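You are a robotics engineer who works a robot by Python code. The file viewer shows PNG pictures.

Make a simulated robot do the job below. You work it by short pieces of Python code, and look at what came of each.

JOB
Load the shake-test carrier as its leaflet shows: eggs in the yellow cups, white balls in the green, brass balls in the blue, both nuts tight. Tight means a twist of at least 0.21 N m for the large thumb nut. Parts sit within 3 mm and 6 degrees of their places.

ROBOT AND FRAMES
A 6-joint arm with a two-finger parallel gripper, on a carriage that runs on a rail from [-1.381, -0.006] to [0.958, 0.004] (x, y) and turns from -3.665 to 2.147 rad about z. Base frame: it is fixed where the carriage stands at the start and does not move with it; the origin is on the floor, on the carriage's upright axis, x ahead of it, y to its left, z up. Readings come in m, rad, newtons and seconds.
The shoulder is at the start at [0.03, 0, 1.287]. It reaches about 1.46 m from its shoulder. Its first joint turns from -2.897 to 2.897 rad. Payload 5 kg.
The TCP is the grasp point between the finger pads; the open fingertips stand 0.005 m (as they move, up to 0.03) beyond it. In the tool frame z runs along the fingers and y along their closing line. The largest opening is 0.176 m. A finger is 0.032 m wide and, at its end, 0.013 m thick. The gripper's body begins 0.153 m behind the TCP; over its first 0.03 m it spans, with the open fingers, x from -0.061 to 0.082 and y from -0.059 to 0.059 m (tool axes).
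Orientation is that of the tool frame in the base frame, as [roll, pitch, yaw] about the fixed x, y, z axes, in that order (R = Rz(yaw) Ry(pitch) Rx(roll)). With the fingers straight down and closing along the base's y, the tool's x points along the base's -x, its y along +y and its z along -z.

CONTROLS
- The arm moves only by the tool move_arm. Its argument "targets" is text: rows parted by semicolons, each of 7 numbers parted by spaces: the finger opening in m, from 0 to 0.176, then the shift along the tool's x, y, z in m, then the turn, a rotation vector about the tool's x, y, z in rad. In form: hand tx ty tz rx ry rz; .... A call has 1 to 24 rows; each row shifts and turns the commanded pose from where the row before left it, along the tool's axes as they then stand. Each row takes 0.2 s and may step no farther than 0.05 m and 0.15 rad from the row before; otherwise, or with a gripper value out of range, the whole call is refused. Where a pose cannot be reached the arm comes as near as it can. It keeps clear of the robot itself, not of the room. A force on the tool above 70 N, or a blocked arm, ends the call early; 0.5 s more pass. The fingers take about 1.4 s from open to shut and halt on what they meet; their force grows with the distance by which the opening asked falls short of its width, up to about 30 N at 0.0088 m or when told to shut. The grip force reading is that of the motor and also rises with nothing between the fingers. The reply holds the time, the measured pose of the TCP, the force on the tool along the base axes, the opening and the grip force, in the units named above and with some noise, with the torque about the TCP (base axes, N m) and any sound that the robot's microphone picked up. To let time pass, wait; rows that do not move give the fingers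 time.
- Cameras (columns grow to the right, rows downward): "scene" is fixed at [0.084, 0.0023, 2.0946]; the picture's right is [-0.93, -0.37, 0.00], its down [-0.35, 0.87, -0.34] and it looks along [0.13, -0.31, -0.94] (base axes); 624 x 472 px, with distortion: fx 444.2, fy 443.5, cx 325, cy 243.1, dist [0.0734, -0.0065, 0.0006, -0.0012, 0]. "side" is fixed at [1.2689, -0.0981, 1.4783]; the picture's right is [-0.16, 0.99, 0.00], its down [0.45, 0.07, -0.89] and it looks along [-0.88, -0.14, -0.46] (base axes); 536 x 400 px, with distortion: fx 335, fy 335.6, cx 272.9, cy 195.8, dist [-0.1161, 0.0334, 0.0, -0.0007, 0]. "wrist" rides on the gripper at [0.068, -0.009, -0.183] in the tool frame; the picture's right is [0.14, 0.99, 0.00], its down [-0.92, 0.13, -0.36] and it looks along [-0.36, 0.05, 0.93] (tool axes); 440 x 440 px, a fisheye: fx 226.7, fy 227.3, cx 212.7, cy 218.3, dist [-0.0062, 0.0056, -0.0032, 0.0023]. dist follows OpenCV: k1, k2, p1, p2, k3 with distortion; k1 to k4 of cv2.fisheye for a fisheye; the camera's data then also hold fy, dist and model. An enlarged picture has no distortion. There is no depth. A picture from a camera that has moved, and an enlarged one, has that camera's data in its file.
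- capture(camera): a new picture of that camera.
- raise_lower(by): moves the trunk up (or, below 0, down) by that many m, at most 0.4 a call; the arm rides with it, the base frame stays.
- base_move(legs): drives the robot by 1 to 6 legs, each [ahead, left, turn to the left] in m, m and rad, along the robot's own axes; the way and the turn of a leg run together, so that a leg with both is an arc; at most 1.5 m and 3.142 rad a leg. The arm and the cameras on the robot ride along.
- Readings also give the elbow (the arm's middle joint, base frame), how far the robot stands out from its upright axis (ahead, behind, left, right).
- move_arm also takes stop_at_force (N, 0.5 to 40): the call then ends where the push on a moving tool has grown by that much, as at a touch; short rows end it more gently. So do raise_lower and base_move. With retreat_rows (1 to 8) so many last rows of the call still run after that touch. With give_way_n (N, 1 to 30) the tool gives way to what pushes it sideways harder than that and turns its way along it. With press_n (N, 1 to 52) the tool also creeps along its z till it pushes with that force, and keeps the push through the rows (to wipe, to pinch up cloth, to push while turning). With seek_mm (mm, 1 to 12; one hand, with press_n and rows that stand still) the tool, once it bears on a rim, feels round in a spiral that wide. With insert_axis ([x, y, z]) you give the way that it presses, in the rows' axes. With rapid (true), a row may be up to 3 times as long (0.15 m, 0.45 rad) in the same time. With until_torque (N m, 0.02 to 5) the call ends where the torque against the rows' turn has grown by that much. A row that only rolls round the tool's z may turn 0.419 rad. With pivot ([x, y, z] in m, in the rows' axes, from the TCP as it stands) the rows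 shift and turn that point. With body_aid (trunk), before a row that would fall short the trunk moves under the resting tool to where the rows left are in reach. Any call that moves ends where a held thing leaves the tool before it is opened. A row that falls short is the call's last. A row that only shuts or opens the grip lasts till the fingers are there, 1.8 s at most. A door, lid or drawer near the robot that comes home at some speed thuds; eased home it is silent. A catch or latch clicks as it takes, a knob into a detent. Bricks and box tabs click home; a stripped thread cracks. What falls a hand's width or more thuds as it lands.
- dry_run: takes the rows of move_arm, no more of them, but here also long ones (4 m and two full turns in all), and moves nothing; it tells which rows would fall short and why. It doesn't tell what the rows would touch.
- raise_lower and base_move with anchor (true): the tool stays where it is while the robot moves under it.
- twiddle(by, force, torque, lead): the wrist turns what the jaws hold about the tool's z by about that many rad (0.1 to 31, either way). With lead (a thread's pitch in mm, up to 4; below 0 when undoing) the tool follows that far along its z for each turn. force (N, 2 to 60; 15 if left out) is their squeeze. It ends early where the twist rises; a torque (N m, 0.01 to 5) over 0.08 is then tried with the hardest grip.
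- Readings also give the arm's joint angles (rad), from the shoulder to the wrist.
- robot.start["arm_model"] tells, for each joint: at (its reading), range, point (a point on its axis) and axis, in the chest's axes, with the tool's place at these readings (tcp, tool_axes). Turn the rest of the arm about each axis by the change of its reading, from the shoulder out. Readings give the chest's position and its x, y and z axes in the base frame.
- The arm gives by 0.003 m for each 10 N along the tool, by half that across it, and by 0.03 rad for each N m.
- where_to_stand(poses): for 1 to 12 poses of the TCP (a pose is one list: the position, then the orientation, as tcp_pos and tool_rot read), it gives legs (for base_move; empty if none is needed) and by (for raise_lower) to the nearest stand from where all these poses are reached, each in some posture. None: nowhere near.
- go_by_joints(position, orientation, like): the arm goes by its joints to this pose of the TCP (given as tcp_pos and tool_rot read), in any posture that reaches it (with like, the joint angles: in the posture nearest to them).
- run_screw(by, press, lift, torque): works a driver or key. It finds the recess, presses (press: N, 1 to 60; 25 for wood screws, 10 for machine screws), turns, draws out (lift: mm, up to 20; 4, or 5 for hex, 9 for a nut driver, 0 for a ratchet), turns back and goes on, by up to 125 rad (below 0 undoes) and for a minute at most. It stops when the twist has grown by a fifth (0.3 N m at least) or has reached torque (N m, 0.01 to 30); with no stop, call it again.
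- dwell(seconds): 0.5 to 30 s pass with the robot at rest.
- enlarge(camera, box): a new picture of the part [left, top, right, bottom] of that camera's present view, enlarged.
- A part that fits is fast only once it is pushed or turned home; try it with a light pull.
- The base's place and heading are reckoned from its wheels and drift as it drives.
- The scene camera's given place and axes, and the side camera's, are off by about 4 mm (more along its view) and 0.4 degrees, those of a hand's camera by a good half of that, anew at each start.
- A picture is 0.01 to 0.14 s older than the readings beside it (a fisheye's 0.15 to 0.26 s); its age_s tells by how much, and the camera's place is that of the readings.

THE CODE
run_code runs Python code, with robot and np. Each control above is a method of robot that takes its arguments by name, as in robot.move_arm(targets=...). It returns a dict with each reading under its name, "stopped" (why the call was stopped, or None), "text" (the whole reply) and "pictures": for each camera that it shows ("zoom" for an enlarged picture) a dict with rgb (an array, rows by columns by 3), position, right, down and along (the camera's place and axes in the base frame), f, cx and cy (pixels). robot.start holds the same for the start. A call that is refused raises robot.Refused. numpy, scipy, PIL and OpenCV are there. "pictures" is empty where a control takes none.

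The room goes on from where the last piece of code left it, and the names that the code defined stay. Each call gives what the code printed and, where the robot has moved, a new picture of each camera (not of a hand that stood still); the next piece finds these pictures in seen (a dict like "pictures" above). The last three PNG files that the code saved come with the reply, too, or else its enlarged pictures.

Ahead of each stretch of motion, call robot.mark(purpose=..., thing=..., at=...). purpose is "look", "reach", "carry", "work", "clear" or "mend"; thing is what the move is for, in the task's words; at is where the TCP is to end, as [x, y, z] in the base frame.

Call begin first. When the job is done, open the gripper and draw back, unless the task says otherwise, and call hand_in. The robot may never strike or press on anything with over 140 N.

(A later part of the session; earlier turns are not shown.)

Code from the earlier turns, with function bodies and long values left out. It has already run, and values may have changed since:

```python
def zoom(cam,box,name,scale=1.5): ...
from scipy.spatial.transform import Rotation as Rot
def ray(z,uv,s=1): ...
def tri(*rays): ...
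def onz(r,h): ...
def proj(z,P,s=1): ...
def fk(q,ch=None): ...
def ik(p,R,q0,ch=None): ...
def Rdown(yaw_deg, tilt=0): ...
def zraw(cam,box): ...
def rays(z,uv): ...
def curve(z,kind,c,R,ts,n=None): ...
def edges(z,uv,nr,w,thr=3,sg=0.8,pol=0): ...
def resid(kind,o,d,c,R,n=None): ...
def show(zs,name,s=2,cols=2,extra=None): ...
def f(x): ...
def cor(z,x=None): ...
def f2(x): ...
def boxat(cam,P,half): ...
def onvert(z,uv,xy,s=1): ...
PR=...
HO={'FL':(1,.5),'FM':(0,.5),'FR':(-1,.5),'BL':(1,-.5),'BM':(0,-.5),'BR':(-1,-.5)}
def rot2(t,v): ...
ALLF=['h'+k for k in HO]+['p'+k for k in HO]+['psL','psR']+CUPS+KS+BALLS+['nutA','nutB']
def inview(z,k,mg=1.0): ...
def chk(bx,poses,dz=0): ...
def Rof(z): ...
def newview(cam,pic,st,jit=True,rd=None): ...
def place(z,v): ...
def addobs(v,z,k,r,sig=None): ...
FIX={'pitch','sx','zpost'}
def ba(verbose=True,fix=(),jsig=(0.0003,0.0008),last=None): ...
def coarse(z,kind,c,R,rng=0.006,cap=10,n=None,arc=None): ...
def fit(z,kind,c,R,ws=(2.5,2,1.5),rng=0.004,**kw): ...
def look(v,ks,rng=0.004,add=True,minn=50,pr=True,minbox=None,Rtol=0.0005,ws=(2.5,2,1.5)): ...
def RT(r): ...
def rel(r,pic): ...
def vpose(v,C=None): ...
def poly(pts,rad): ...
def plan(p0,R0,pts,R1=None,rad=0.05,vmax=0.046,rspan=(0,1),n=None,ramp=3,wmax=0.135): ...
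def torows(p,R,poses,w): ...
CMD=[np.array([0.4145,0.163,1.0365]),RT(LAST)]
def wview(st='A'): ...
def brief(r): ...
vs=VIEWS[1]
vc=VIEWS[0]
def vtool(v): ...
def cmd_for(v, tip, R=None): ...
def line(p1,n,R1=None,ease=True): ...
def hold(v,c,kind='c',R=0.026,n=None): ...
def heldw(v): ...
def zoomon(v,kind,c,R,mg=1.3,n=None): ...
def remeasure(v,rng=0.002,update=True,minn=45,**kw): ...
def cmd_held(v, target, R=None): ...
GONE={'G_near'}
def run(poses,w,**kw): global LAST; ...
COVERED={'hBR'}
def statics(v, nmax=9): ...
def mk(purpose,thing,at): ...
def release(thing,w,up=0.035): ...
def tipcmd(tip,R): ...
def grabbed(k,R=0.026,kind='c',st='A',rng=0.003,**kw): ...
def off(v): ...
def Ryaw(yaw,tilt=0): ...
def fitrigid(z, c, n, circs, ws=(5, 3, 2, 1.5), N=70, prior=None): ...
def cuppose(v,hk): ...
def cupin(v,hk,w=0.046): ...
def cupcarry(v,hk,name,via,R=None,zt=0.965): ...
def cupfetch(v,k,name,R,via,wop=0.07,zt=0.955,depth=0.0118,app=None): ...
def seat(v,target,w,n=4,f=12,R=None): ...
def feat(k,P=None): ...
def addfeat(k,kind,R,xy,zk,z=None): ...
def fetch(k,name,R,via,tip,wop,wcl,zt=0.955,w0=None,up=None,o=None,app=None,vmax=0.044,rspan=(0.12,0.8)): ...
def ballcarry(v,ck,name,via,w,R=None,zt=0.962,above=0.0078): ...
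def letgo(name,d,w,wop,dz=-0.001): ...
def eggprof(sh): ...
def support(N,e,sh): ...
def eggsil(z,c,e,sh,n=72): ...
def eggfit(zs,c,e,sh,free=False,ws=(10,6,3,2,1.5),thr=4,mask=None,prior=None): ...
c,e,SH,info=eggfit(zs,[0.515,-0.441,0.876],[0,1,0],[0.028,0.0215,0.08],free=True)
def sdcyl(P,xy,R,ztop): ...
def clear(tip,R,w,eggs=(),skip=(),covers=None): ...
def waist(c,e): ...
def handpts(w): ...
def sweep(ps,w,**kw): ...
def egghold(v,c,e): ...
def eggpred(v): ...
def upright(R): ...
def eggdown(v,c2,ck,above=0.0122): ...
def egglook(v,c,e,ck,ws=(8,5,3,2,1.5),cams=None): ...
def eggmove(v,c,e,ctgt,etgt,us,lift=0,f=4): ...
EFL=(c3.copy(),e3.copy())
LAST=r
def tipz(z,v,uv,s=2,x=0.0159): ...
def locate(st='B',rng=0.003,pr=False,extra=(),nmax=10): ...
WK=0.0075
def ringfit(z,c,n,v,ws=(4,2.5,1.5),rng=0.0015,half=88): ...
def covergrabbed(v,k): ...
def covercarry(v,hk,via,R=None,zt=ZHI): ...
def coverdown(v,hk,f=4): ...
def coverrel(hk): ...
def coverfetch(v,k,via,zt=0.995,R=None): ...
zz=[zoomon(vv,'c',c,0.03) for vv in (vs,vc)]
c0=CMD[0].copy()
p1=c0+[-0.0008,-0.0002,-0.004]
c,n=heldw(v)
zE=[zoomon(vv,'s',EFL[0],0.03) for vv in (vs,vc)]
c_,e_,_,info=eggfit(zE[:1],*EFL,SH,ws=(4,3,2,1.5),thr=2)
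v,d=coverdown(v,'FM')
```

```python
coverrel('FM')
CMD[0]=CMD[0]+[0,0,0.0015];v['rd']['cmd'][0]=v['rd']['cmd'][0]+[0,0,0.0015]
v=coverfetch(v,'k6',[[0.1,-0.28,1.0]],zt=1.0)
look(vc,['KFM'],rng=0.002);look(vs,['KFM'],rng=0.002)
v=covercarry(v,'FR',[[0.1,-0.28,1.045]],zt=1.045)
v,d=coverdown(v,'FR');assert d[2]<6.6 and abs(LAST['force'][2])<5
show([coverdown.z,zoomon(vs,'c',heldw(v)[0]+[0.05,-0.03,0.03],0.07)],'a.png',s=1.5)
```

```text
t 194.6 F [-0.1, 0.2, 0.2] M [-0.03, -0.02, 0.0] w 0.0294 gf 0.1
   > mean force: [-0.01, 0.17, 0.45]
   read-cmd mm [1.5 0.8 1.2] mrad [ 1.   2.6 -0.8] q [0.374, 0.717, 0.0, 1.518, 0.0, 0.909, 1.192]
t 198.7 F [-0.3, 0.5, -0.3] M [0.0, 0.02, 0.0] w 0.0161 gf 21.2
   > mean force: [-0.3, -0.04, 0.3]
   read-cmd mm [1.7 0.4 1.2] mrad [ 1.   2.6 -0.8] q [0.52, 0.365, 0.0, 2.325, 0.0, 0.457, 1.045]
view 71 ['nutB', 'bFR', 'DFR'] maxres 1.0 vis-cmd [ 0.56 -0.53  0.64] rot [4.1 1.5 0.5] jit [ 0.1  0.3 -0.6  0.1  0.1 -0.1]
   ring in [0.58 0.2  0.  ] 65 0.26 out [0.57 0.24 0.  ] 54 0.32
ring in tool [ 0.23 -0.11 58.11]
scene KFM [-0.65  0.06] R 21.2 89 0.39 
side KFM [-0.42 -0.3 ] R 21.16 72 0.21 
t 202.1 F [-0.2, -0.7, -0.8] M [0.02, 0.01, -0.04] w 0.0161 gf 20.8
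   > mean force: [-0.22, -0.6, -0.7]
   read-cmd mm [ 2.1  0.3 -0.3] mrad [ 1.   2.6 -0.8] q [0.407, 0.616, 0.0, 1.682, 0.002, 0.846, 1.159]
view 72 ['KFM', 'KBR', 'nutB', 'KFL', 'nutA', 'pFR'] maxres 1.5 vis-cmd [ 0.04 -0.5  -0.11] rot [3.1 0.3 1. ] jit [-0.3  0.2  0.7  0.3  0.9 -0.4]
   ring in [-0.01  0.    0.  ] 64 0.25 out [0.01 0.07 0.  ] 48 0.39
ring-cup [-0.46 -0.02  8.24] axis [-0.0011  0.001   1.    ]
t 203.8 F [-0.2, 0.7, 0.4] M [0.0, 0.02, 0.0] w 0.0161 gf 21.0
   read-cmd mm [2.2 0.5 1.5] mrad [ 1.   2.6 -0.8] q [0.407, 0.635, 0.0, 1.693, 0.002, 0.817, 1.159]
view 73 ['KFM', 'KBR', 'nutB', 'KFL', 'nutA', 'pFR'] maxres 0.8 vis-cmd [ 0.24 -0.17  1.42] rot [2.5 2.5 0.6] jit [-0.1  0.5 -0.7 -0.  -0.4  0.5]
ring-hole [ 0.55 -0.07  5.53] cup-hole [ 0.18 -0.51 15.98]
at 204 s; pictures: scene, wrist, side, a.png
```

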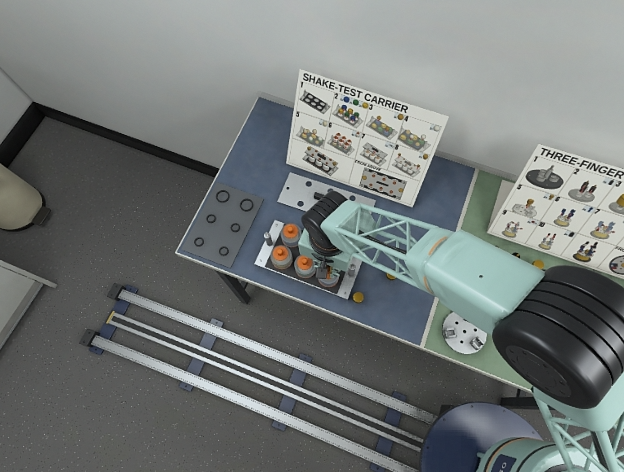

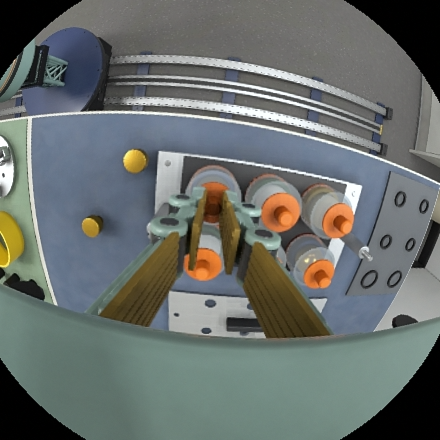

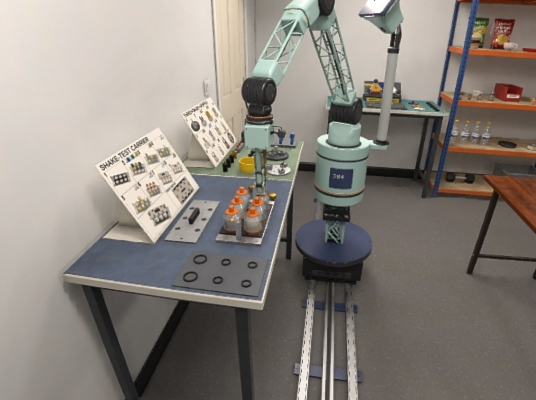

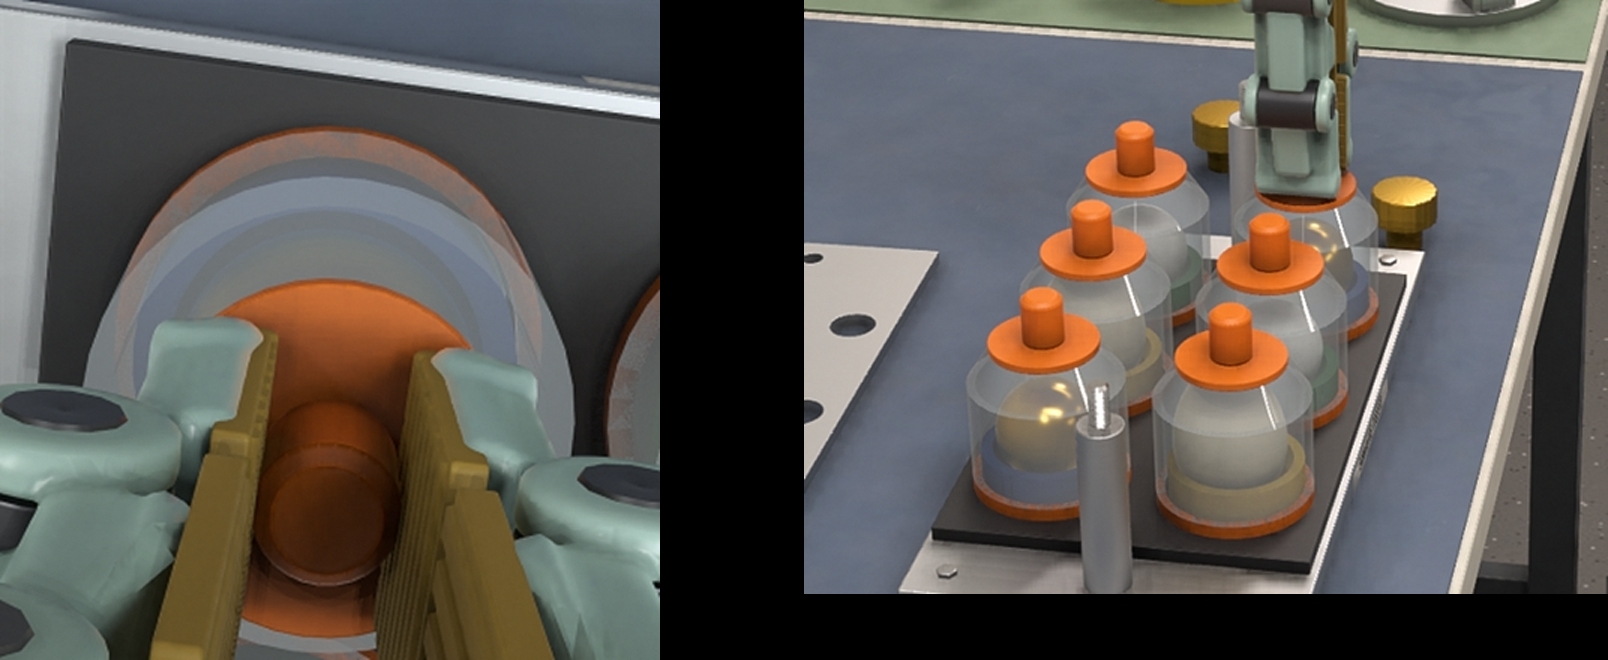

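```python
coverrel('FR')
o_=off(v);print(PR['px'],PR['py'],PR['pth'],PR['cth'],PR['zpl'])
Rpl=Rdown(180+np.degrees(PR['pth']));tipP=np.array([PR['px'],PR['py'],PR['zpl']+0.0085]);tgt=tipcmd(tipP,Rpl)-o_*[1,1,0.5];mk('reach','top plate',tgt)
ps=plan(*CMD,[np.r_[CMD[0][:2],1.0],[0.26,-0.47,1.0],np.r_[tgt[:2],0.96],tgt+[0,0,0.028]],Rpl,rad=0.03,vmax=0.04,rspan=(0.1,0.92),ramp=3)
print(len(ps),robot.dry_run(targets=torows(*CMD,ps,0.03))['text'])
r=run(ps+[ps[-1]]*2,0.03)
KK=['K'+hk for hk in HO]
look(vc,KK,rng=0.002);look(vs,['KFR'],rng=0.002)
v=locate(pr=True,nmax=14)
FIX.discard('zpost');FIX.discard('sx');zz=[]
for vv in (v,vc,vs):
    look(vv,['postL','postR'],rng=0.002,minn=45,add=False);zz+=look.zs
FIX.update({'zpost','sx'})
show(zz,'a.png',s=1.0,cols=3)
for hk in HO: print(hk,np.round((feat('K'+hk)[1]-feat('h'+hk)[1])*1000,2))
```

```text
t 204.6 F [-0.4, 0.2, 0.4] M [0.02, 0.02, 0.01] w 0.0295 gf 0.0
   > mean force: [0.06, 0.0, 0.72]
   read-cmd mm [1.1 0.7 0.7] mrad [ 1.   2.6 -0.8] q [0.407, 0.635, 0.0, 1.695, 0.002, 0.815, 1.159]
0.29369529030524205 -0.5468604716024937 0.029108965022699558 0.0052465009567144345 0.8557800644674799
21 every row is in reach
t 209.3 F [1.4, 0.3, -0.1] M [-0.02, 0.02, 0.0] w 0.0295 gf 0.1
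   > mean force: [0.2, 0.26, -0.86]
   read-cmd mm [1.1 0.5 0.5] mrad [2.6 0.1 1.5] q [0.581, 0.935, 0.0, 1.127, 0.002, 1.082, -0.616]
scene KFL [-0.27  0.31] R 21.23 84 0.42 
scene KFM [-0.14  0.24] R 21.21 87 0.38 
scene KFR [0.43 0.35] R 20.97 90 0.09 
scene KBL [-0.04 -0.  ] R 20.96 89 0.11 
scene KBM [-0.2   0.37] R 21.27 89 0.36 
scene KBR [-0.12  0.36] R 21.25 90 0.38 
side KFR [0.72 0.31] R 21.03 81 0.16 
wrist pFR [-0.45  1.04] R 9.86 90 0.09 
wrist pBR [-0.59  0.47] R 9.84 90 0.1 
wrist psR [-1.01  0.79] R 4.82 90 0.04 
wrist psL [1.5  0.51] R 4.86 90 0.05 
wrist KBM [0.16 2.51] R 21.16 77 0.11 
wrist KBL [0.94 2.54] R 21.16 80 0.11 
wrist KBR [-0.7   2.39] R 21.16 79 0.11 
wrist KFM [0.19 2.92] R 21.15 82 0.1 
wrist KFL [0.92 3.03] R 21.18 83 0.1 
wrist KFR [-0.07  3.28] R 21.13 78 0.1 
view 74 ['pFR', 'pBR', 'psR', 'psL', 'KBM', 'KBL', 'KBR', 'KFM', 'KFL', 'KFR'] maxres 1.1 vis-cmd [-0.86  0.56 -0.59] rot [ 5.2  2.8 -0.2] jit [ 0.5 -0.6 -2.   0.8  0.8  0.9]
wrist postL [-0.37 -0.24] R 8.72 86 0.26 
wrist postR [ 0.15 -0.75] R 8.77 85 0.09 
scene postL [-0.22 -0.18] R 8.86 75 0.27 
scene postR [-0.02 -0.29] R 8.95 81 0.22 
side postL [-0.09  0.19] R 8.79 83 0.39 
side postR [0.18 0.25] R 8.68 78 0.41 
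FL [ 0.04 -0.41 60.93]
FM [-1.12 -0.54 60.93]
FR [ 0.65 -0.26 60.93]
BL [-0.46 -0.27 60.93]
BM [-0.94  0.03 60.93]
BR [-1.44 -0.39 60.93]
at 209 s; pictures: scene, wrist, side, a.png
```

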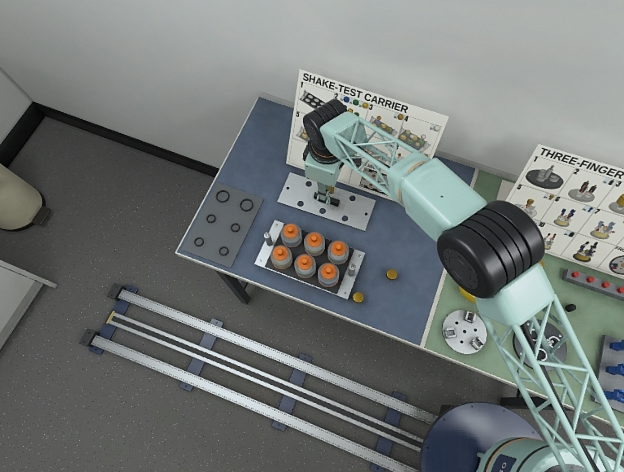

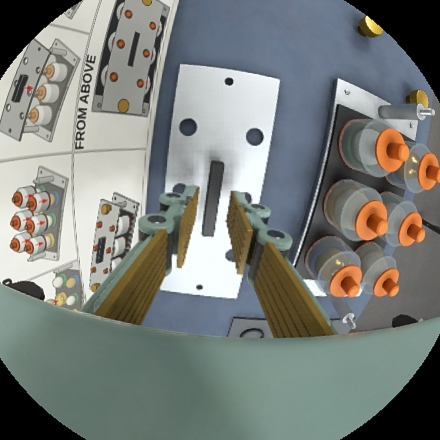

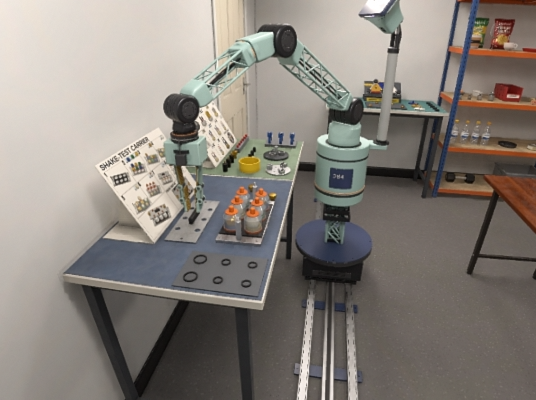

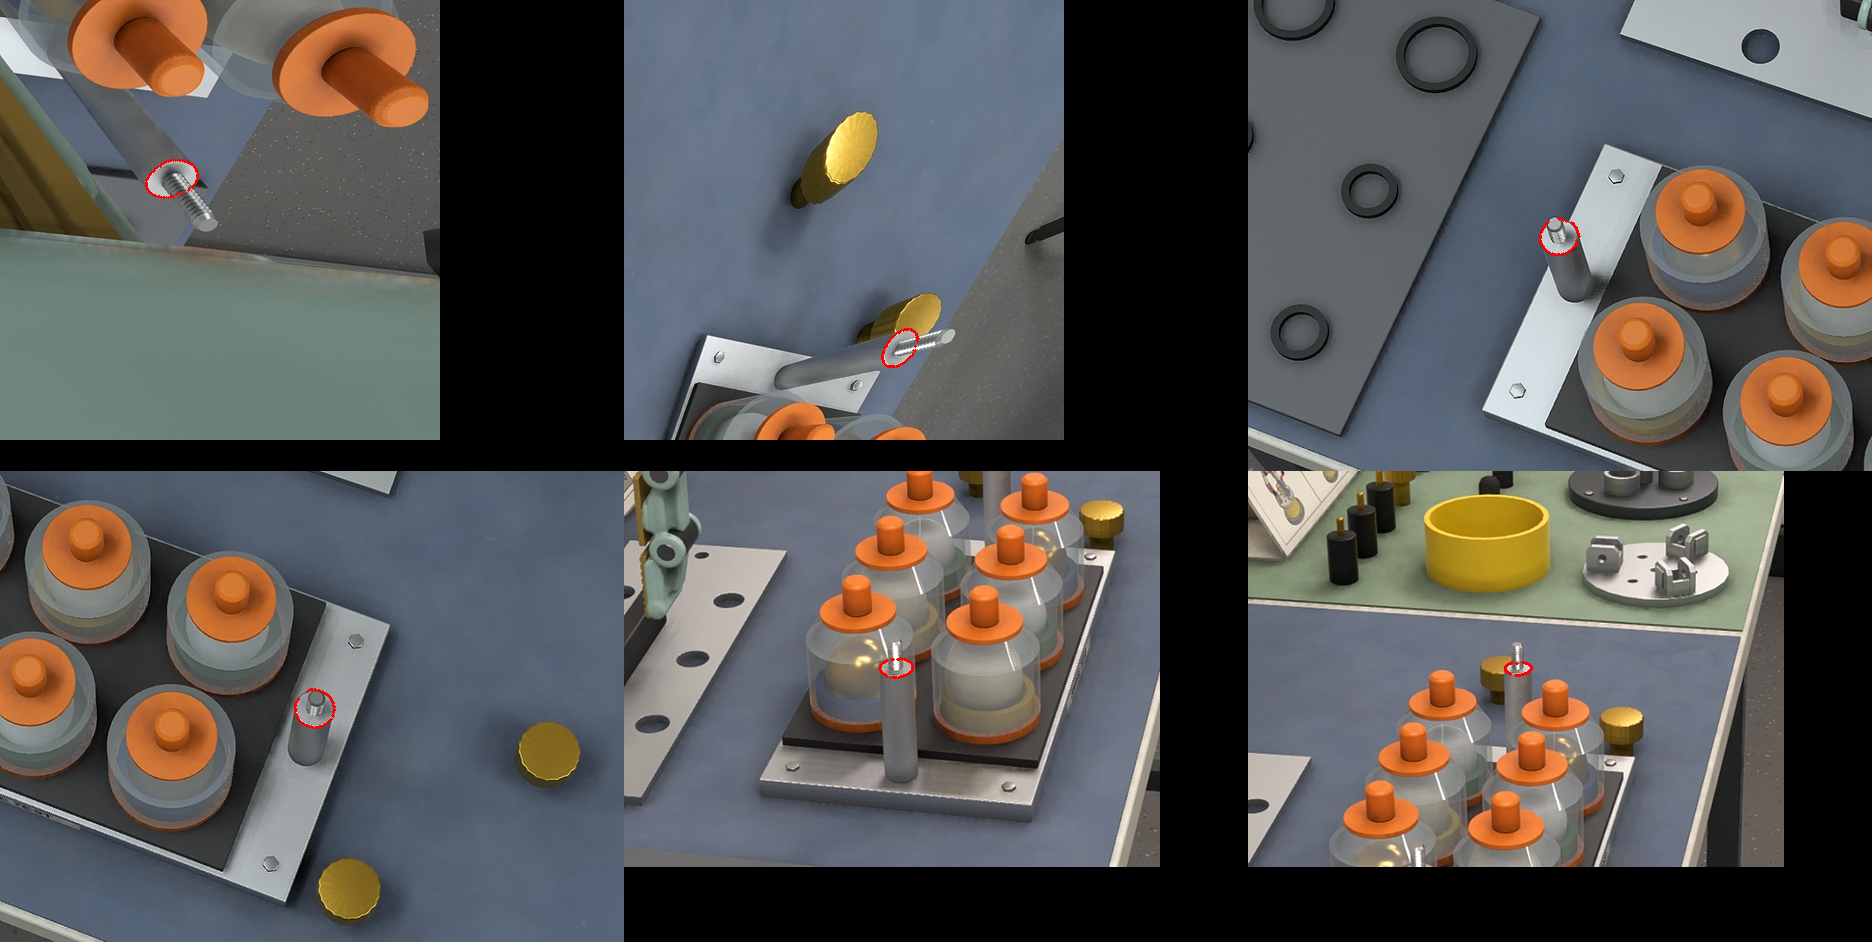

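```python
print(ALLF, GONE, COVERED)
print({k:round(float(x),4) for k,x in PR.items()})
from PIL import Image
a=robot.capture(camera='wrist')['pictures']['wrist']['rgb']; Image.fromarray(a).resize((880,880),Image.LANCZOS).save('a.png')
b=robot.capture(camera='scene')['pictures']['scene']['rgb']; Image.fromarray(b).resize((1248,944),Image.LANCZOS).save('b.png')
```

```text
['hFL', 'hFM', 'hFR', 'hBL', 'hBM', 'hBR', 'pFL', 'pFM', 'pFR', 'pBL', 'pBM', 'pBR', 'psL', 'psR', 'G_far', 'Y_far', 'B_out', 'B_in', 'Y_near', 'G_near', 'k1', 'k2', 'k3', 'k4', 'k5', 'k6', 'br1', 'br2', 'w1', 'w2', 'nutA', 'nutB', 'CBR', 'CBM', 'CBL', 'CFR', 'CFL', 'CFM', 'bBL', 'bFR', 'bFM', 'bBR', 'DFL', 'DFM', 'DFR', 'DBL', 'DBM', 'DBR', 'KBL', 'KBM', 'KBR', 'KFL', 'KFM', 'KFR'] {'G_near', 'w1', 'B_in', 'B_out', 'br1', 'Y_far', 'k2', 'Y_near', 'k1', 'k4', 'k5', 'k3', 'br2', 'k6', 'G_far', 'w2'} {'bFM', 'DFR', 'bBM', 'hBL', 'hBR', 'CFR', 'CFM', 'DBR', 'DBL', 'DFL', 'DFM', 'CBM', 'bFR', 'CFL', 'bBL', 'hFL', 'CBR', 'hFR', 'CBL', 'hFM', 'bFL', 'hBM', 'DBM', 'bBR'}
{'cx': 0.2701, 'cy': -0.3545, 'cth': 0.0053, 'zh': 0.8678, 'pitch': 0.072, 'sx': 0.128, 'zpost': 0.929, 'px': 0.2936, 'py': -0.5468, 'pth': 0.029, 'zpl': 0.8558, 'zcup': 0.8718, 'zdisc': 0.9108, 'znut': 0.8775, 'G_farx': 0.5755, 'G_fary': -0.7956, 'Y_farx': 0.5768, 'Y_fary': -0.7075, 'B_outx': 0.6063, 'B_outy': -0.623, 'B_inx': 0.5138, 'B_iny': -0.6256, 'Y_nearx': 0.5811, 'Y_neary': -0.5411, 'G_nearx': 0.4902, 'G_neary': -0.5412, 'k1x': -0.0214, 'k1y': -0.6188, 'k2x': 0.0482, 'k2y': -0.5101, 'k3x': -0.0544, 'k3y': -0.5148, 'k4x': -0.0814, 'k4y': -0.3845, 'k5x': 0.0363, 'k5y': -0.2911, 'k6x': -0.0799, 'k6y': -0.2625, 'br1x': 0.6057, 'br1y': -0.311, 'br2x': 0.4597, 'br2y': -0.2666, 'w1x': 0.515, 'w1y': -0.3634, 'w2x': 0.3271, 'w2y': -0.2548, 'nutAx':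 0.0328, 'nutAy': -0.3924, 'nutBx': 0.0987, 'nutBy': -0.2942, 'br1z': 0.8745, 'br2z': 0.8695, 'w1z': 0.8763, 'w2z': 0.8698, 'CBRx': 0.1975, 'CBRy': -0.3909, 'zcc': 0.8838, 'CBMx': 0.2701, 'CBMy': -0.3907, 'CBLx': 0.3424, 'CBLy': -0.3906, 'CFRx': 0.198, 'CFRy': -0.3193, 'CFLx': 0.3414, 'CFLy': -0.3179, 'CFMx': 0.2701, 'CFMy': -0.3189, 'bBLx': 0.3423, 'bBLy': -0.3904, 'zb': 0.8904, 'bFRx': 0.1981, 'bFRy': -0.3194, 'bFMx': 0.2694, 'bFMy': -0.3188, 'bBRx': 0.1975, 'bBRy': -0.391, 'DFLx': 0.3414, 'DFLy': -0.318, 'DFMx': 0.2694, 'DFMy': -0.3188, 'DFRx': 0.1981, 'DFRy': -0.3194, 'DBLx': 0.3423, 'DBLy': -0.3907, 'DBMx': 0.2703, 'DBMy': -0.391, 'DBRx': 0.1975, 'DBRy': -0.391, 'KBLx': 0.3418, 'KBLy': -0.3904, 'zk2': 0.9287, 'KBMx': 0.2694, 'KBMy': -0.3904, 'KBRx': 0.1969, 'KBRy': -0.3912, 'KFLx': 0.342, 'KFLy': -0.3185, 'KFMx': 0.2688, 'KFMy': -0.319, 'KFRx': 0.1986, 'KFRy': -0.3191}
at 209 s; pictures: a.png, b.png
```

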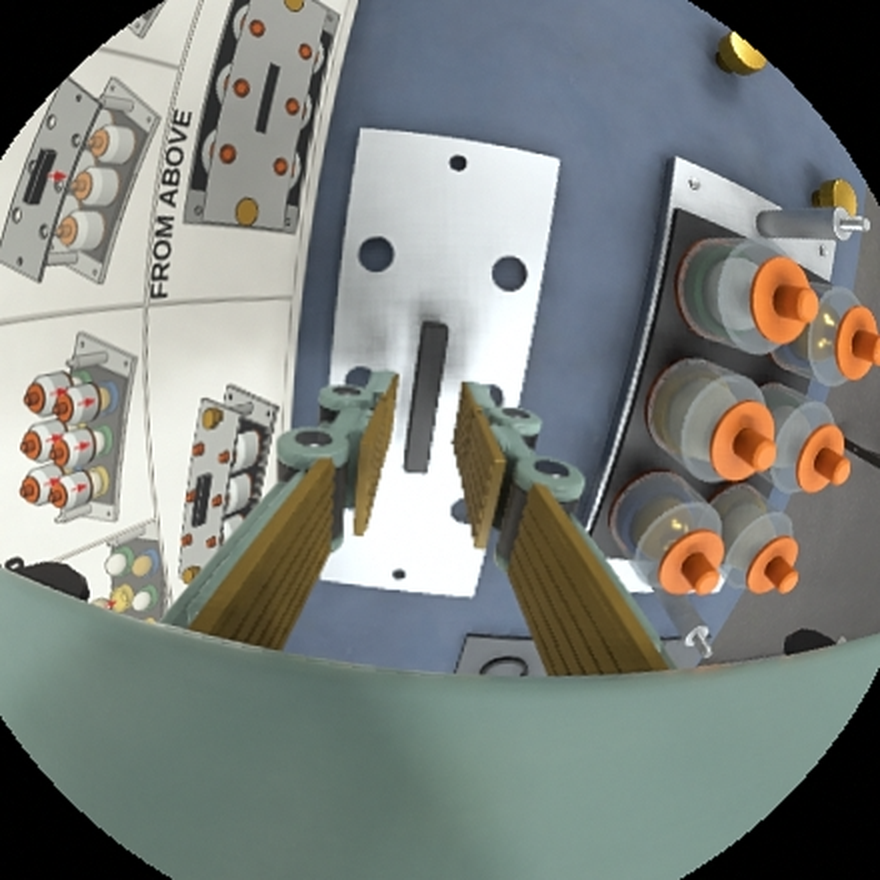

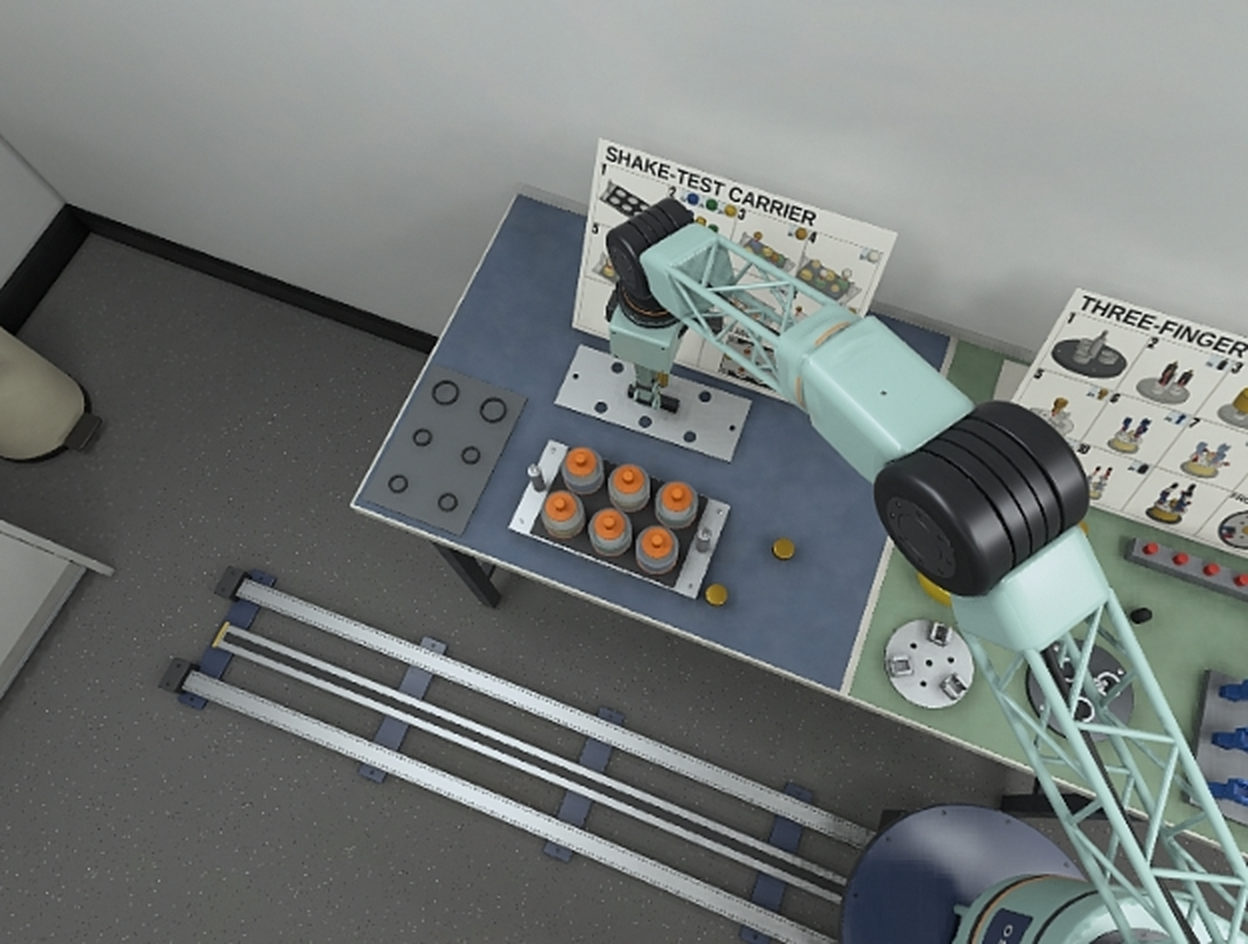

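```python
tipP=np.array([PR['px'],PR['py'],PR['zpl']+0.0065])
g=cmd_for(v,tipP);print(g,CMD[0])
mk('reach','top plate',g)
ps=line(g,4)
r=run(ps+[ps[-1]]*2,[0.03]*4+[0.0,0.0])
PLF=['pFL','pFM','pFR','pBL','pBM','pBR','psL','psR']
PL0={k:PR[k] for k in ['px','py','pth','zpl']}
GONE.update(PLF)
v=locate('B')
o=look(v,PLF,rng=0.002,add=False)
show(look.zs[:6],'a.png',s=1,cols=3)
```

```text
[ 0.2945 -0.5473  0.8925] [ 0.2935 -0.5467  0.9212]
t 211.4 F [-0.5, 0.2, -0.1] M [0.01, -0.24, 0.01] w 0.0143 gf 29.9
   > mean force: [-0.05, 0.73, 0.0]
   read-cmd mm [ 0.5  0.1 -0.7] mrad [4.6 0.1 0.5] q [0.581, 0.962, 0.0, 1.138, 0.003, 1.047, -0.616]
view 75 ['KBM', 'KBR', 'KFM'] maxres 0.4 vis-cmd [-0.76  0.53 -0.37] rot [ 6.2  2.8 -0.6] jit [-0.7  0.6 -0.1  0.   0.1  0.2]
wrist pFL [-1.53  0.11] R 11.18 18 0.38 BAD
wrist pFM [-0.04 -0.24] R 9.87 39 0.15 BAD
wrist pFR [-0.09 -0.25] R 9.78 90 0.1 
wrist pBM [-0.15 -0.13] R 9.79 62 0.26 
wrist pBR [-0.11 -0.11] R 9.76 90 0.12 
wrist psL [-0.2  -0.33] R 4.8 90 0.06 
wrist psR [-0.04 -0.14] R 4.79 90 0.04 
at 211 s; pictures: scene, wrist, side, a.png
```

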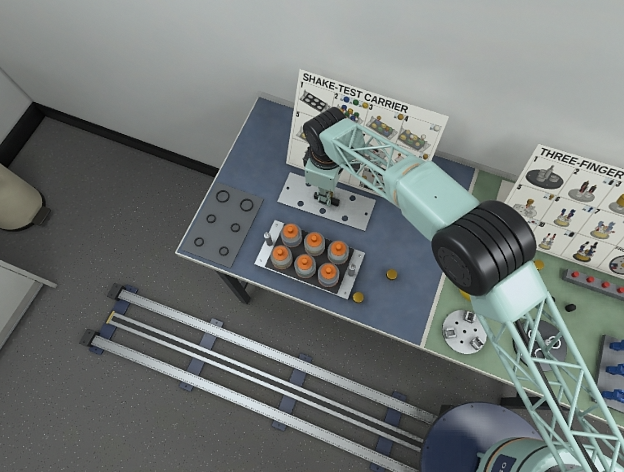

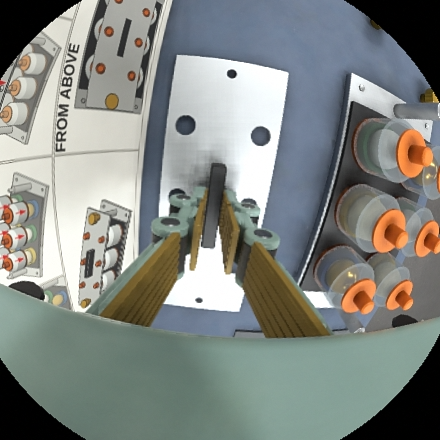

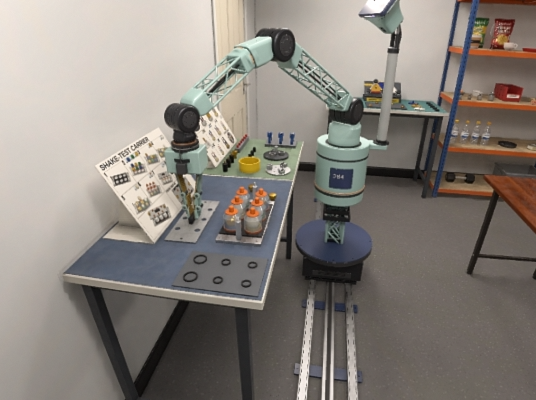

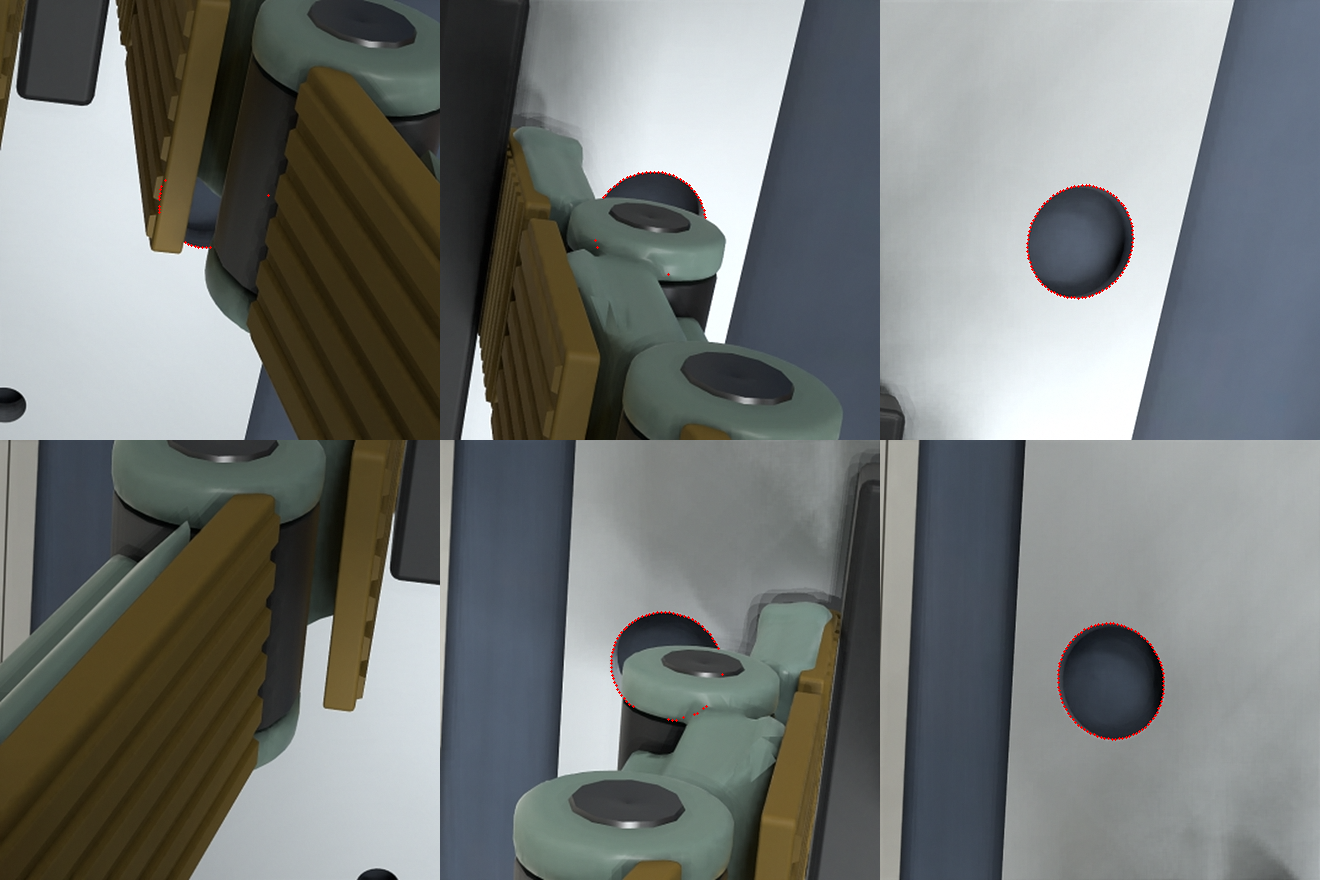

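```python
def plateloc(k):
    c=feat(k,dict(PR,px=0.,py=0.,pth=0.,zpl=0.))[1];return c
def platefit(v,c0,R0,ks=('pFR','pBR','psL','psR','pFM','pBM'),rng=0.002,pr=True):
    # hole centres as rays; plate pose guess c0,R0
    out={};zs=[]
    for k in ks:
        R=0.0048 if k[1]=='s' else 0.00978
        c=c0+R0@plateloc(k);z=zoomon(v,'c',c,R,mg=1.8,n=R0[:,2]);r=fit(z,'c',c,R,rng=rng,n=R0[:,2]);zs.append(z)
        if r is None: continue
        if pr: print(v['cam'],k,np.round((r['c']-c)*1000,2),'R',round(r['R']*1000,2),r['n'],round(r['rms'],2))
        out[k]=r
    platefit.zs=zs;return out
p,Rc=vpose(v)
cP=np.array([PR['px']-0.00011,PR['py']-0.00021,PR['zpl']]);RP=Rot.from_rotvec([0,0,PR['pth']-0.0005]).as_matrix()
HP=dict(c=Rc.T@(cP-p),R=Rc.T@RP)
def platew(v):
    p,Rc=vpose(v);return p+Rc@HP['c'],Rc@HP['R']
def cmd_plate(v,c,R):
    c1,R1=platew(v);c0,R0=v['rd']['cmd'];D=R@R1.T
    return np.array(c)+D@(c0-c1),D@R0
RCAR=Rot.from_rotvec([0,0,PR['cth']]).as_matrix()
tg,Rg=cmd_plate(v,[PR['cx'],PR['cy'],0.9615],RCAR)
print(tg,Rot.from_matrix(Rg@CMD[1].T).as_rotvec())
mk('carry','top plate',tg-[0,0,0.0275])
ps=plan(*CMD,[CMD[0]+[0,0,0.125],tg+[0,0,0.02],tg],Rg,rad=0.06,vmax=0.03,rspan=(0.2,0.8),ramp=4)
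print(len(ps));print(np.round([a for a,b in ps],3))
r=run(ps+[ps[-1]]*2,0.0)
v=locate('B',extra=[])
c1,R1=platew(v);print(c1,Rot.from_matrix(R1).as_rotvec())
o=platefit(v,c1,R1)
show(platefit.zs,'a.png',s=1,cols=3)
```

```text
[ 0.2711 -0.3548  0.9982] [ 0.      0.     -0.0233]
14
[[ 0.294 -0.547  0.9  ]
 [ 0.294 -0.547  0.914]
 [ 0.294 -0.547  0.935]
 [ 0.294 -0.547  0.964]
 [ 0.294 -0.54   0.991]
 [ 0.291 -0.521  1.011]
 [ 0.288 -0.494  1.017]
 [ 0.284 -0.465  1.018]
 [ 0.281 -0.437  1.018]
 [ 0.278 -0.409  1.018]
 [ 0.275 -0.384  1.016]
 [ 0.272 -0.365  1.012]
 [ 0.271 -0.356  1.004]
 [ 0.271 -0.355  0.998]]
t 214.7 F [0.7, -0.6, -5.7] M [-0.01, -0.05, 0.0] w 0.0143 gf 29.4
   > mean force: [0.28, -0.19, -5.02]
   read-cmd mm [ 1.2  1.3 -0.9] mrad [-1.6  3.   2.8] q [0.408, 0.707, 0.0, 1.447, -0.003, 0.99, -0.421]
view 76 ['nutA'] maxres 0.1 vis-cmd [-0.76 -0.7  -0.52] rot [0.9 4.3 3.3] jit [ 0.6 -1.  -0.2 -0.2 -0.1  0.1]
[ 0.2702 -0.3558  0.9613] [-0.0053  0.0016  0.0092]
wrist pFR [-0.01 -0.12  0.  ] R 9.77 90 0.1
wrist pBR [0.04 0.02 0.  ] R 9.76 90 0.2
wrist psL [-0.07  0.01  0.  ] R 4.82 90 0.05
wrist psR [ 0.1  -0.05  0.  ] R 4.8 89 0.12
wrist pFM [-0.06 -0.11  0.  ] R 9.83 38 0.17
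wrist pBM [-0.07 -0.02  0.  ] R 9.78 57 0.23
at 215 s; pictures: scene, wrist, side, a.png
```

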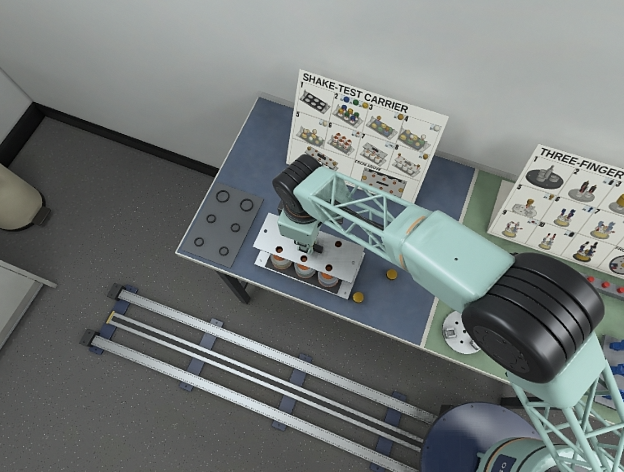

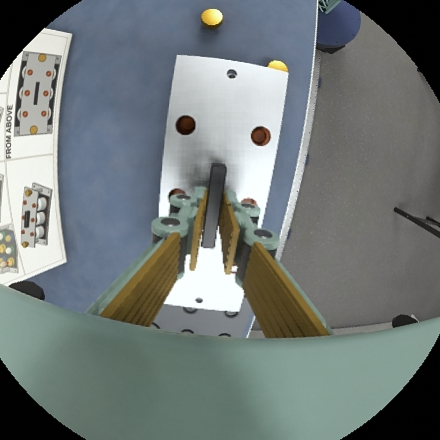

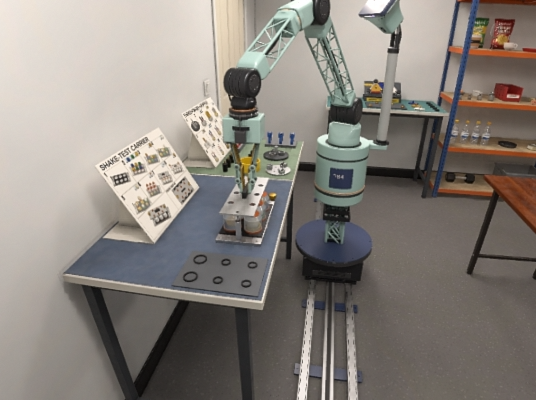

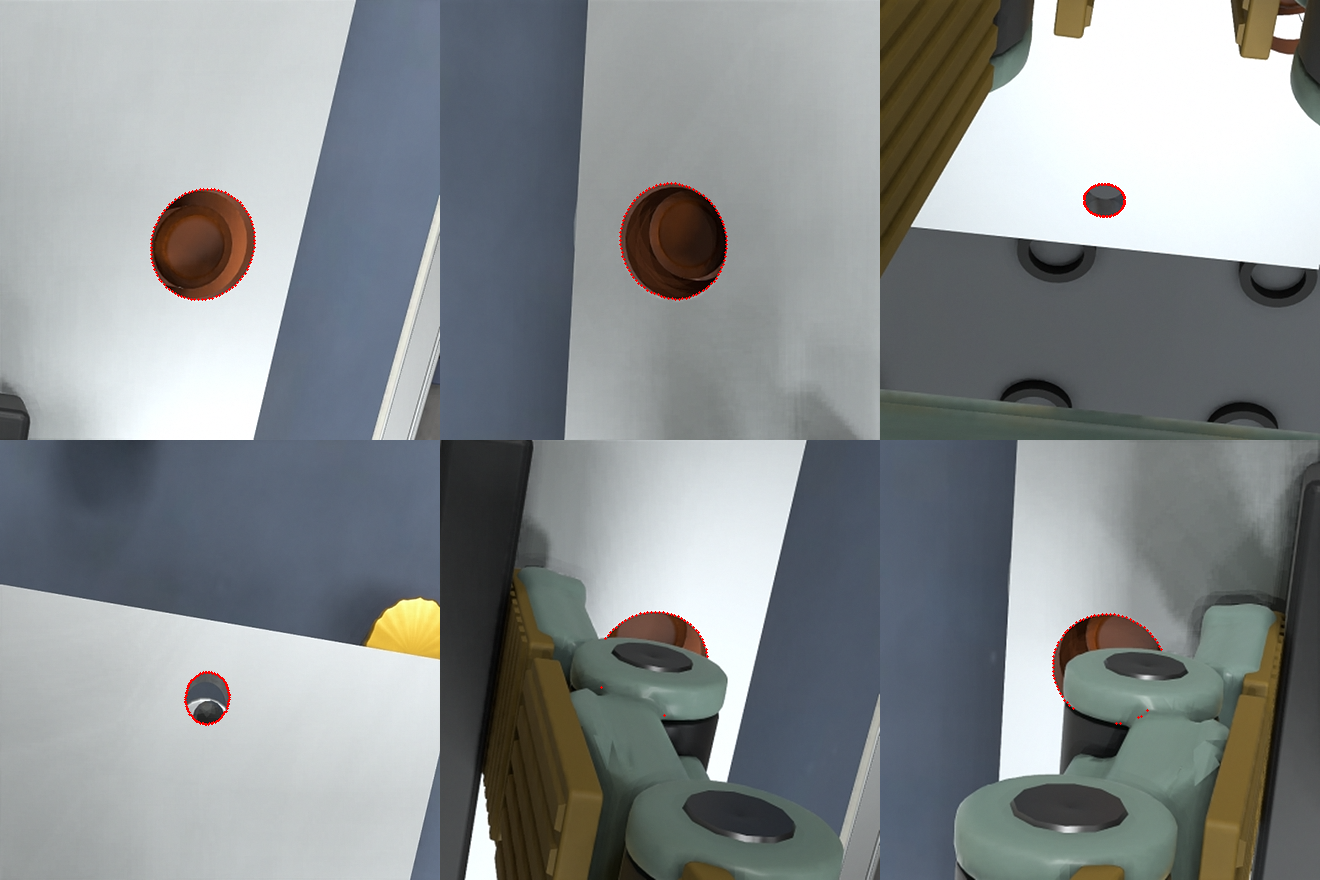

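```python
print(vs['id'],vc['id'],vs['cam'],vc['cam'])
zs=[]
for cam,vv in (('scene',vc),('side',vs)):
    o2=platefit(vv,c1,R1,ks=PLF,rng=0.002)
    zs+=platefit.zs
    globals()['o_'+cam]=o2
show(zs[:8],'a.png',s=0.7,cols=4) if False else None
import cv2
def montage(zs,name,cols=4,s=0.7):
    ims=[]
    for z in zs:
        im=np.ascontiguousarray(z['rgb']).copy()
        for e in z.get('_draw',[]):
            for u_,v_ in e: cv2.circle(im,(int(round(u_)),int(round(v_))),1,(255,0,0),-1)
        ims.append(cv2.resize(im,None,fx=s,fy=s,interpolation=cv2.INTER_AREA))
    Hh=max(i.shape[0] for i in ims);W=max(i.shape[1] for i in ims);rows=-(-len(ims)//cols)
    out=np.zeros((Hh*rows,W*cols,3),np.uint8)
    for k,i in enumerate(ims): out[k//cols*Hh:k//cols*Hh+i.shape[0],k%cols*W:k%cols*W+i.shape[1]]=i
    Image.fromarray(out).save(name)
montage(zs,'a.png')
zz=[]
for k in ['KFR','KBR','KFM','KBM']:
    c=feat(k)[1].copy();c[2]=0.947
    z=zoomon(v,'c',c,0.008,mg=1.8);r=fit(z,'c',c,0.0063,rng=0.002);zz.append(z)
    print(k,np.round((r['c']-c)*1000,2),round(r['R']*1000,2),r['n'],round(r['rms'],2))
c=feat('postR')[1].copy();c[2]=0.946
z=zoomon(v,'c',c,0.004);r=fit(z,'c',c,0.0032,rng=0.002);zz.append(z);print('stud',np.round((r['c']-c)*1000,2),round(r['R']*1000,2),r['n'])
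show(zz,'b.png',s=1,cols=3)
```

```text
1 0 side scene
scene pFL [0.44 0.46 0.  ] R 9.75 90 0.1
scene pFM [0.39 0.45 0.  ] R 9.74 90 0.17
scene pFR [0.34 0.39 0.  ] R 9.73 90 0.13
scene pBM [-0.65 -1.72  0.  ] R 9.17 26 0.45
scene pBR [0.4 0.3 0. ] R 9.72 90 0.13
scene psL [0.41 0.55 0.  ] R 4.78 90 0.06
scene psR [0.3 0.4 0. ] R 4.82 90 0.22
side pFL [-0.49  0.37  0.  ] R 9.63 90 0.12
side pFM [-0.4   0.45  0.  ] R 9.61 90 0.08
side pFR [-0.72  0.32  0.  ] R 9.63 90 0.07
side pBL [-0.17  0.5   0.  ] R 9.66 90 0.13
side pBM [-0.91  0.39  0.  ] R 9.62 90 0.06
side pBR [ 3.31 -2.73  0.  ] R 9.43 51 0.47
side psL [-0.31  0.44  0.  ] R 4.62 90 0.06
side psR [ 0.18 -1.79  0.  ] R 4.03 65 0.4
KFR [-0.36  1.05  0.  ] 6.48 56 0.4
KBR [1.26 1.1  0.  ] 6.38 35 0.42
KFM [1.31 0.81 0.  ] 6.47 24 0.48
KBM [ 1.3  -1.45  0.  ] 6.0 21 0.41
stud [-2.02 -1.04  0.  ] 2.87 42
at 215 s; pictures: a.png, b.png
```

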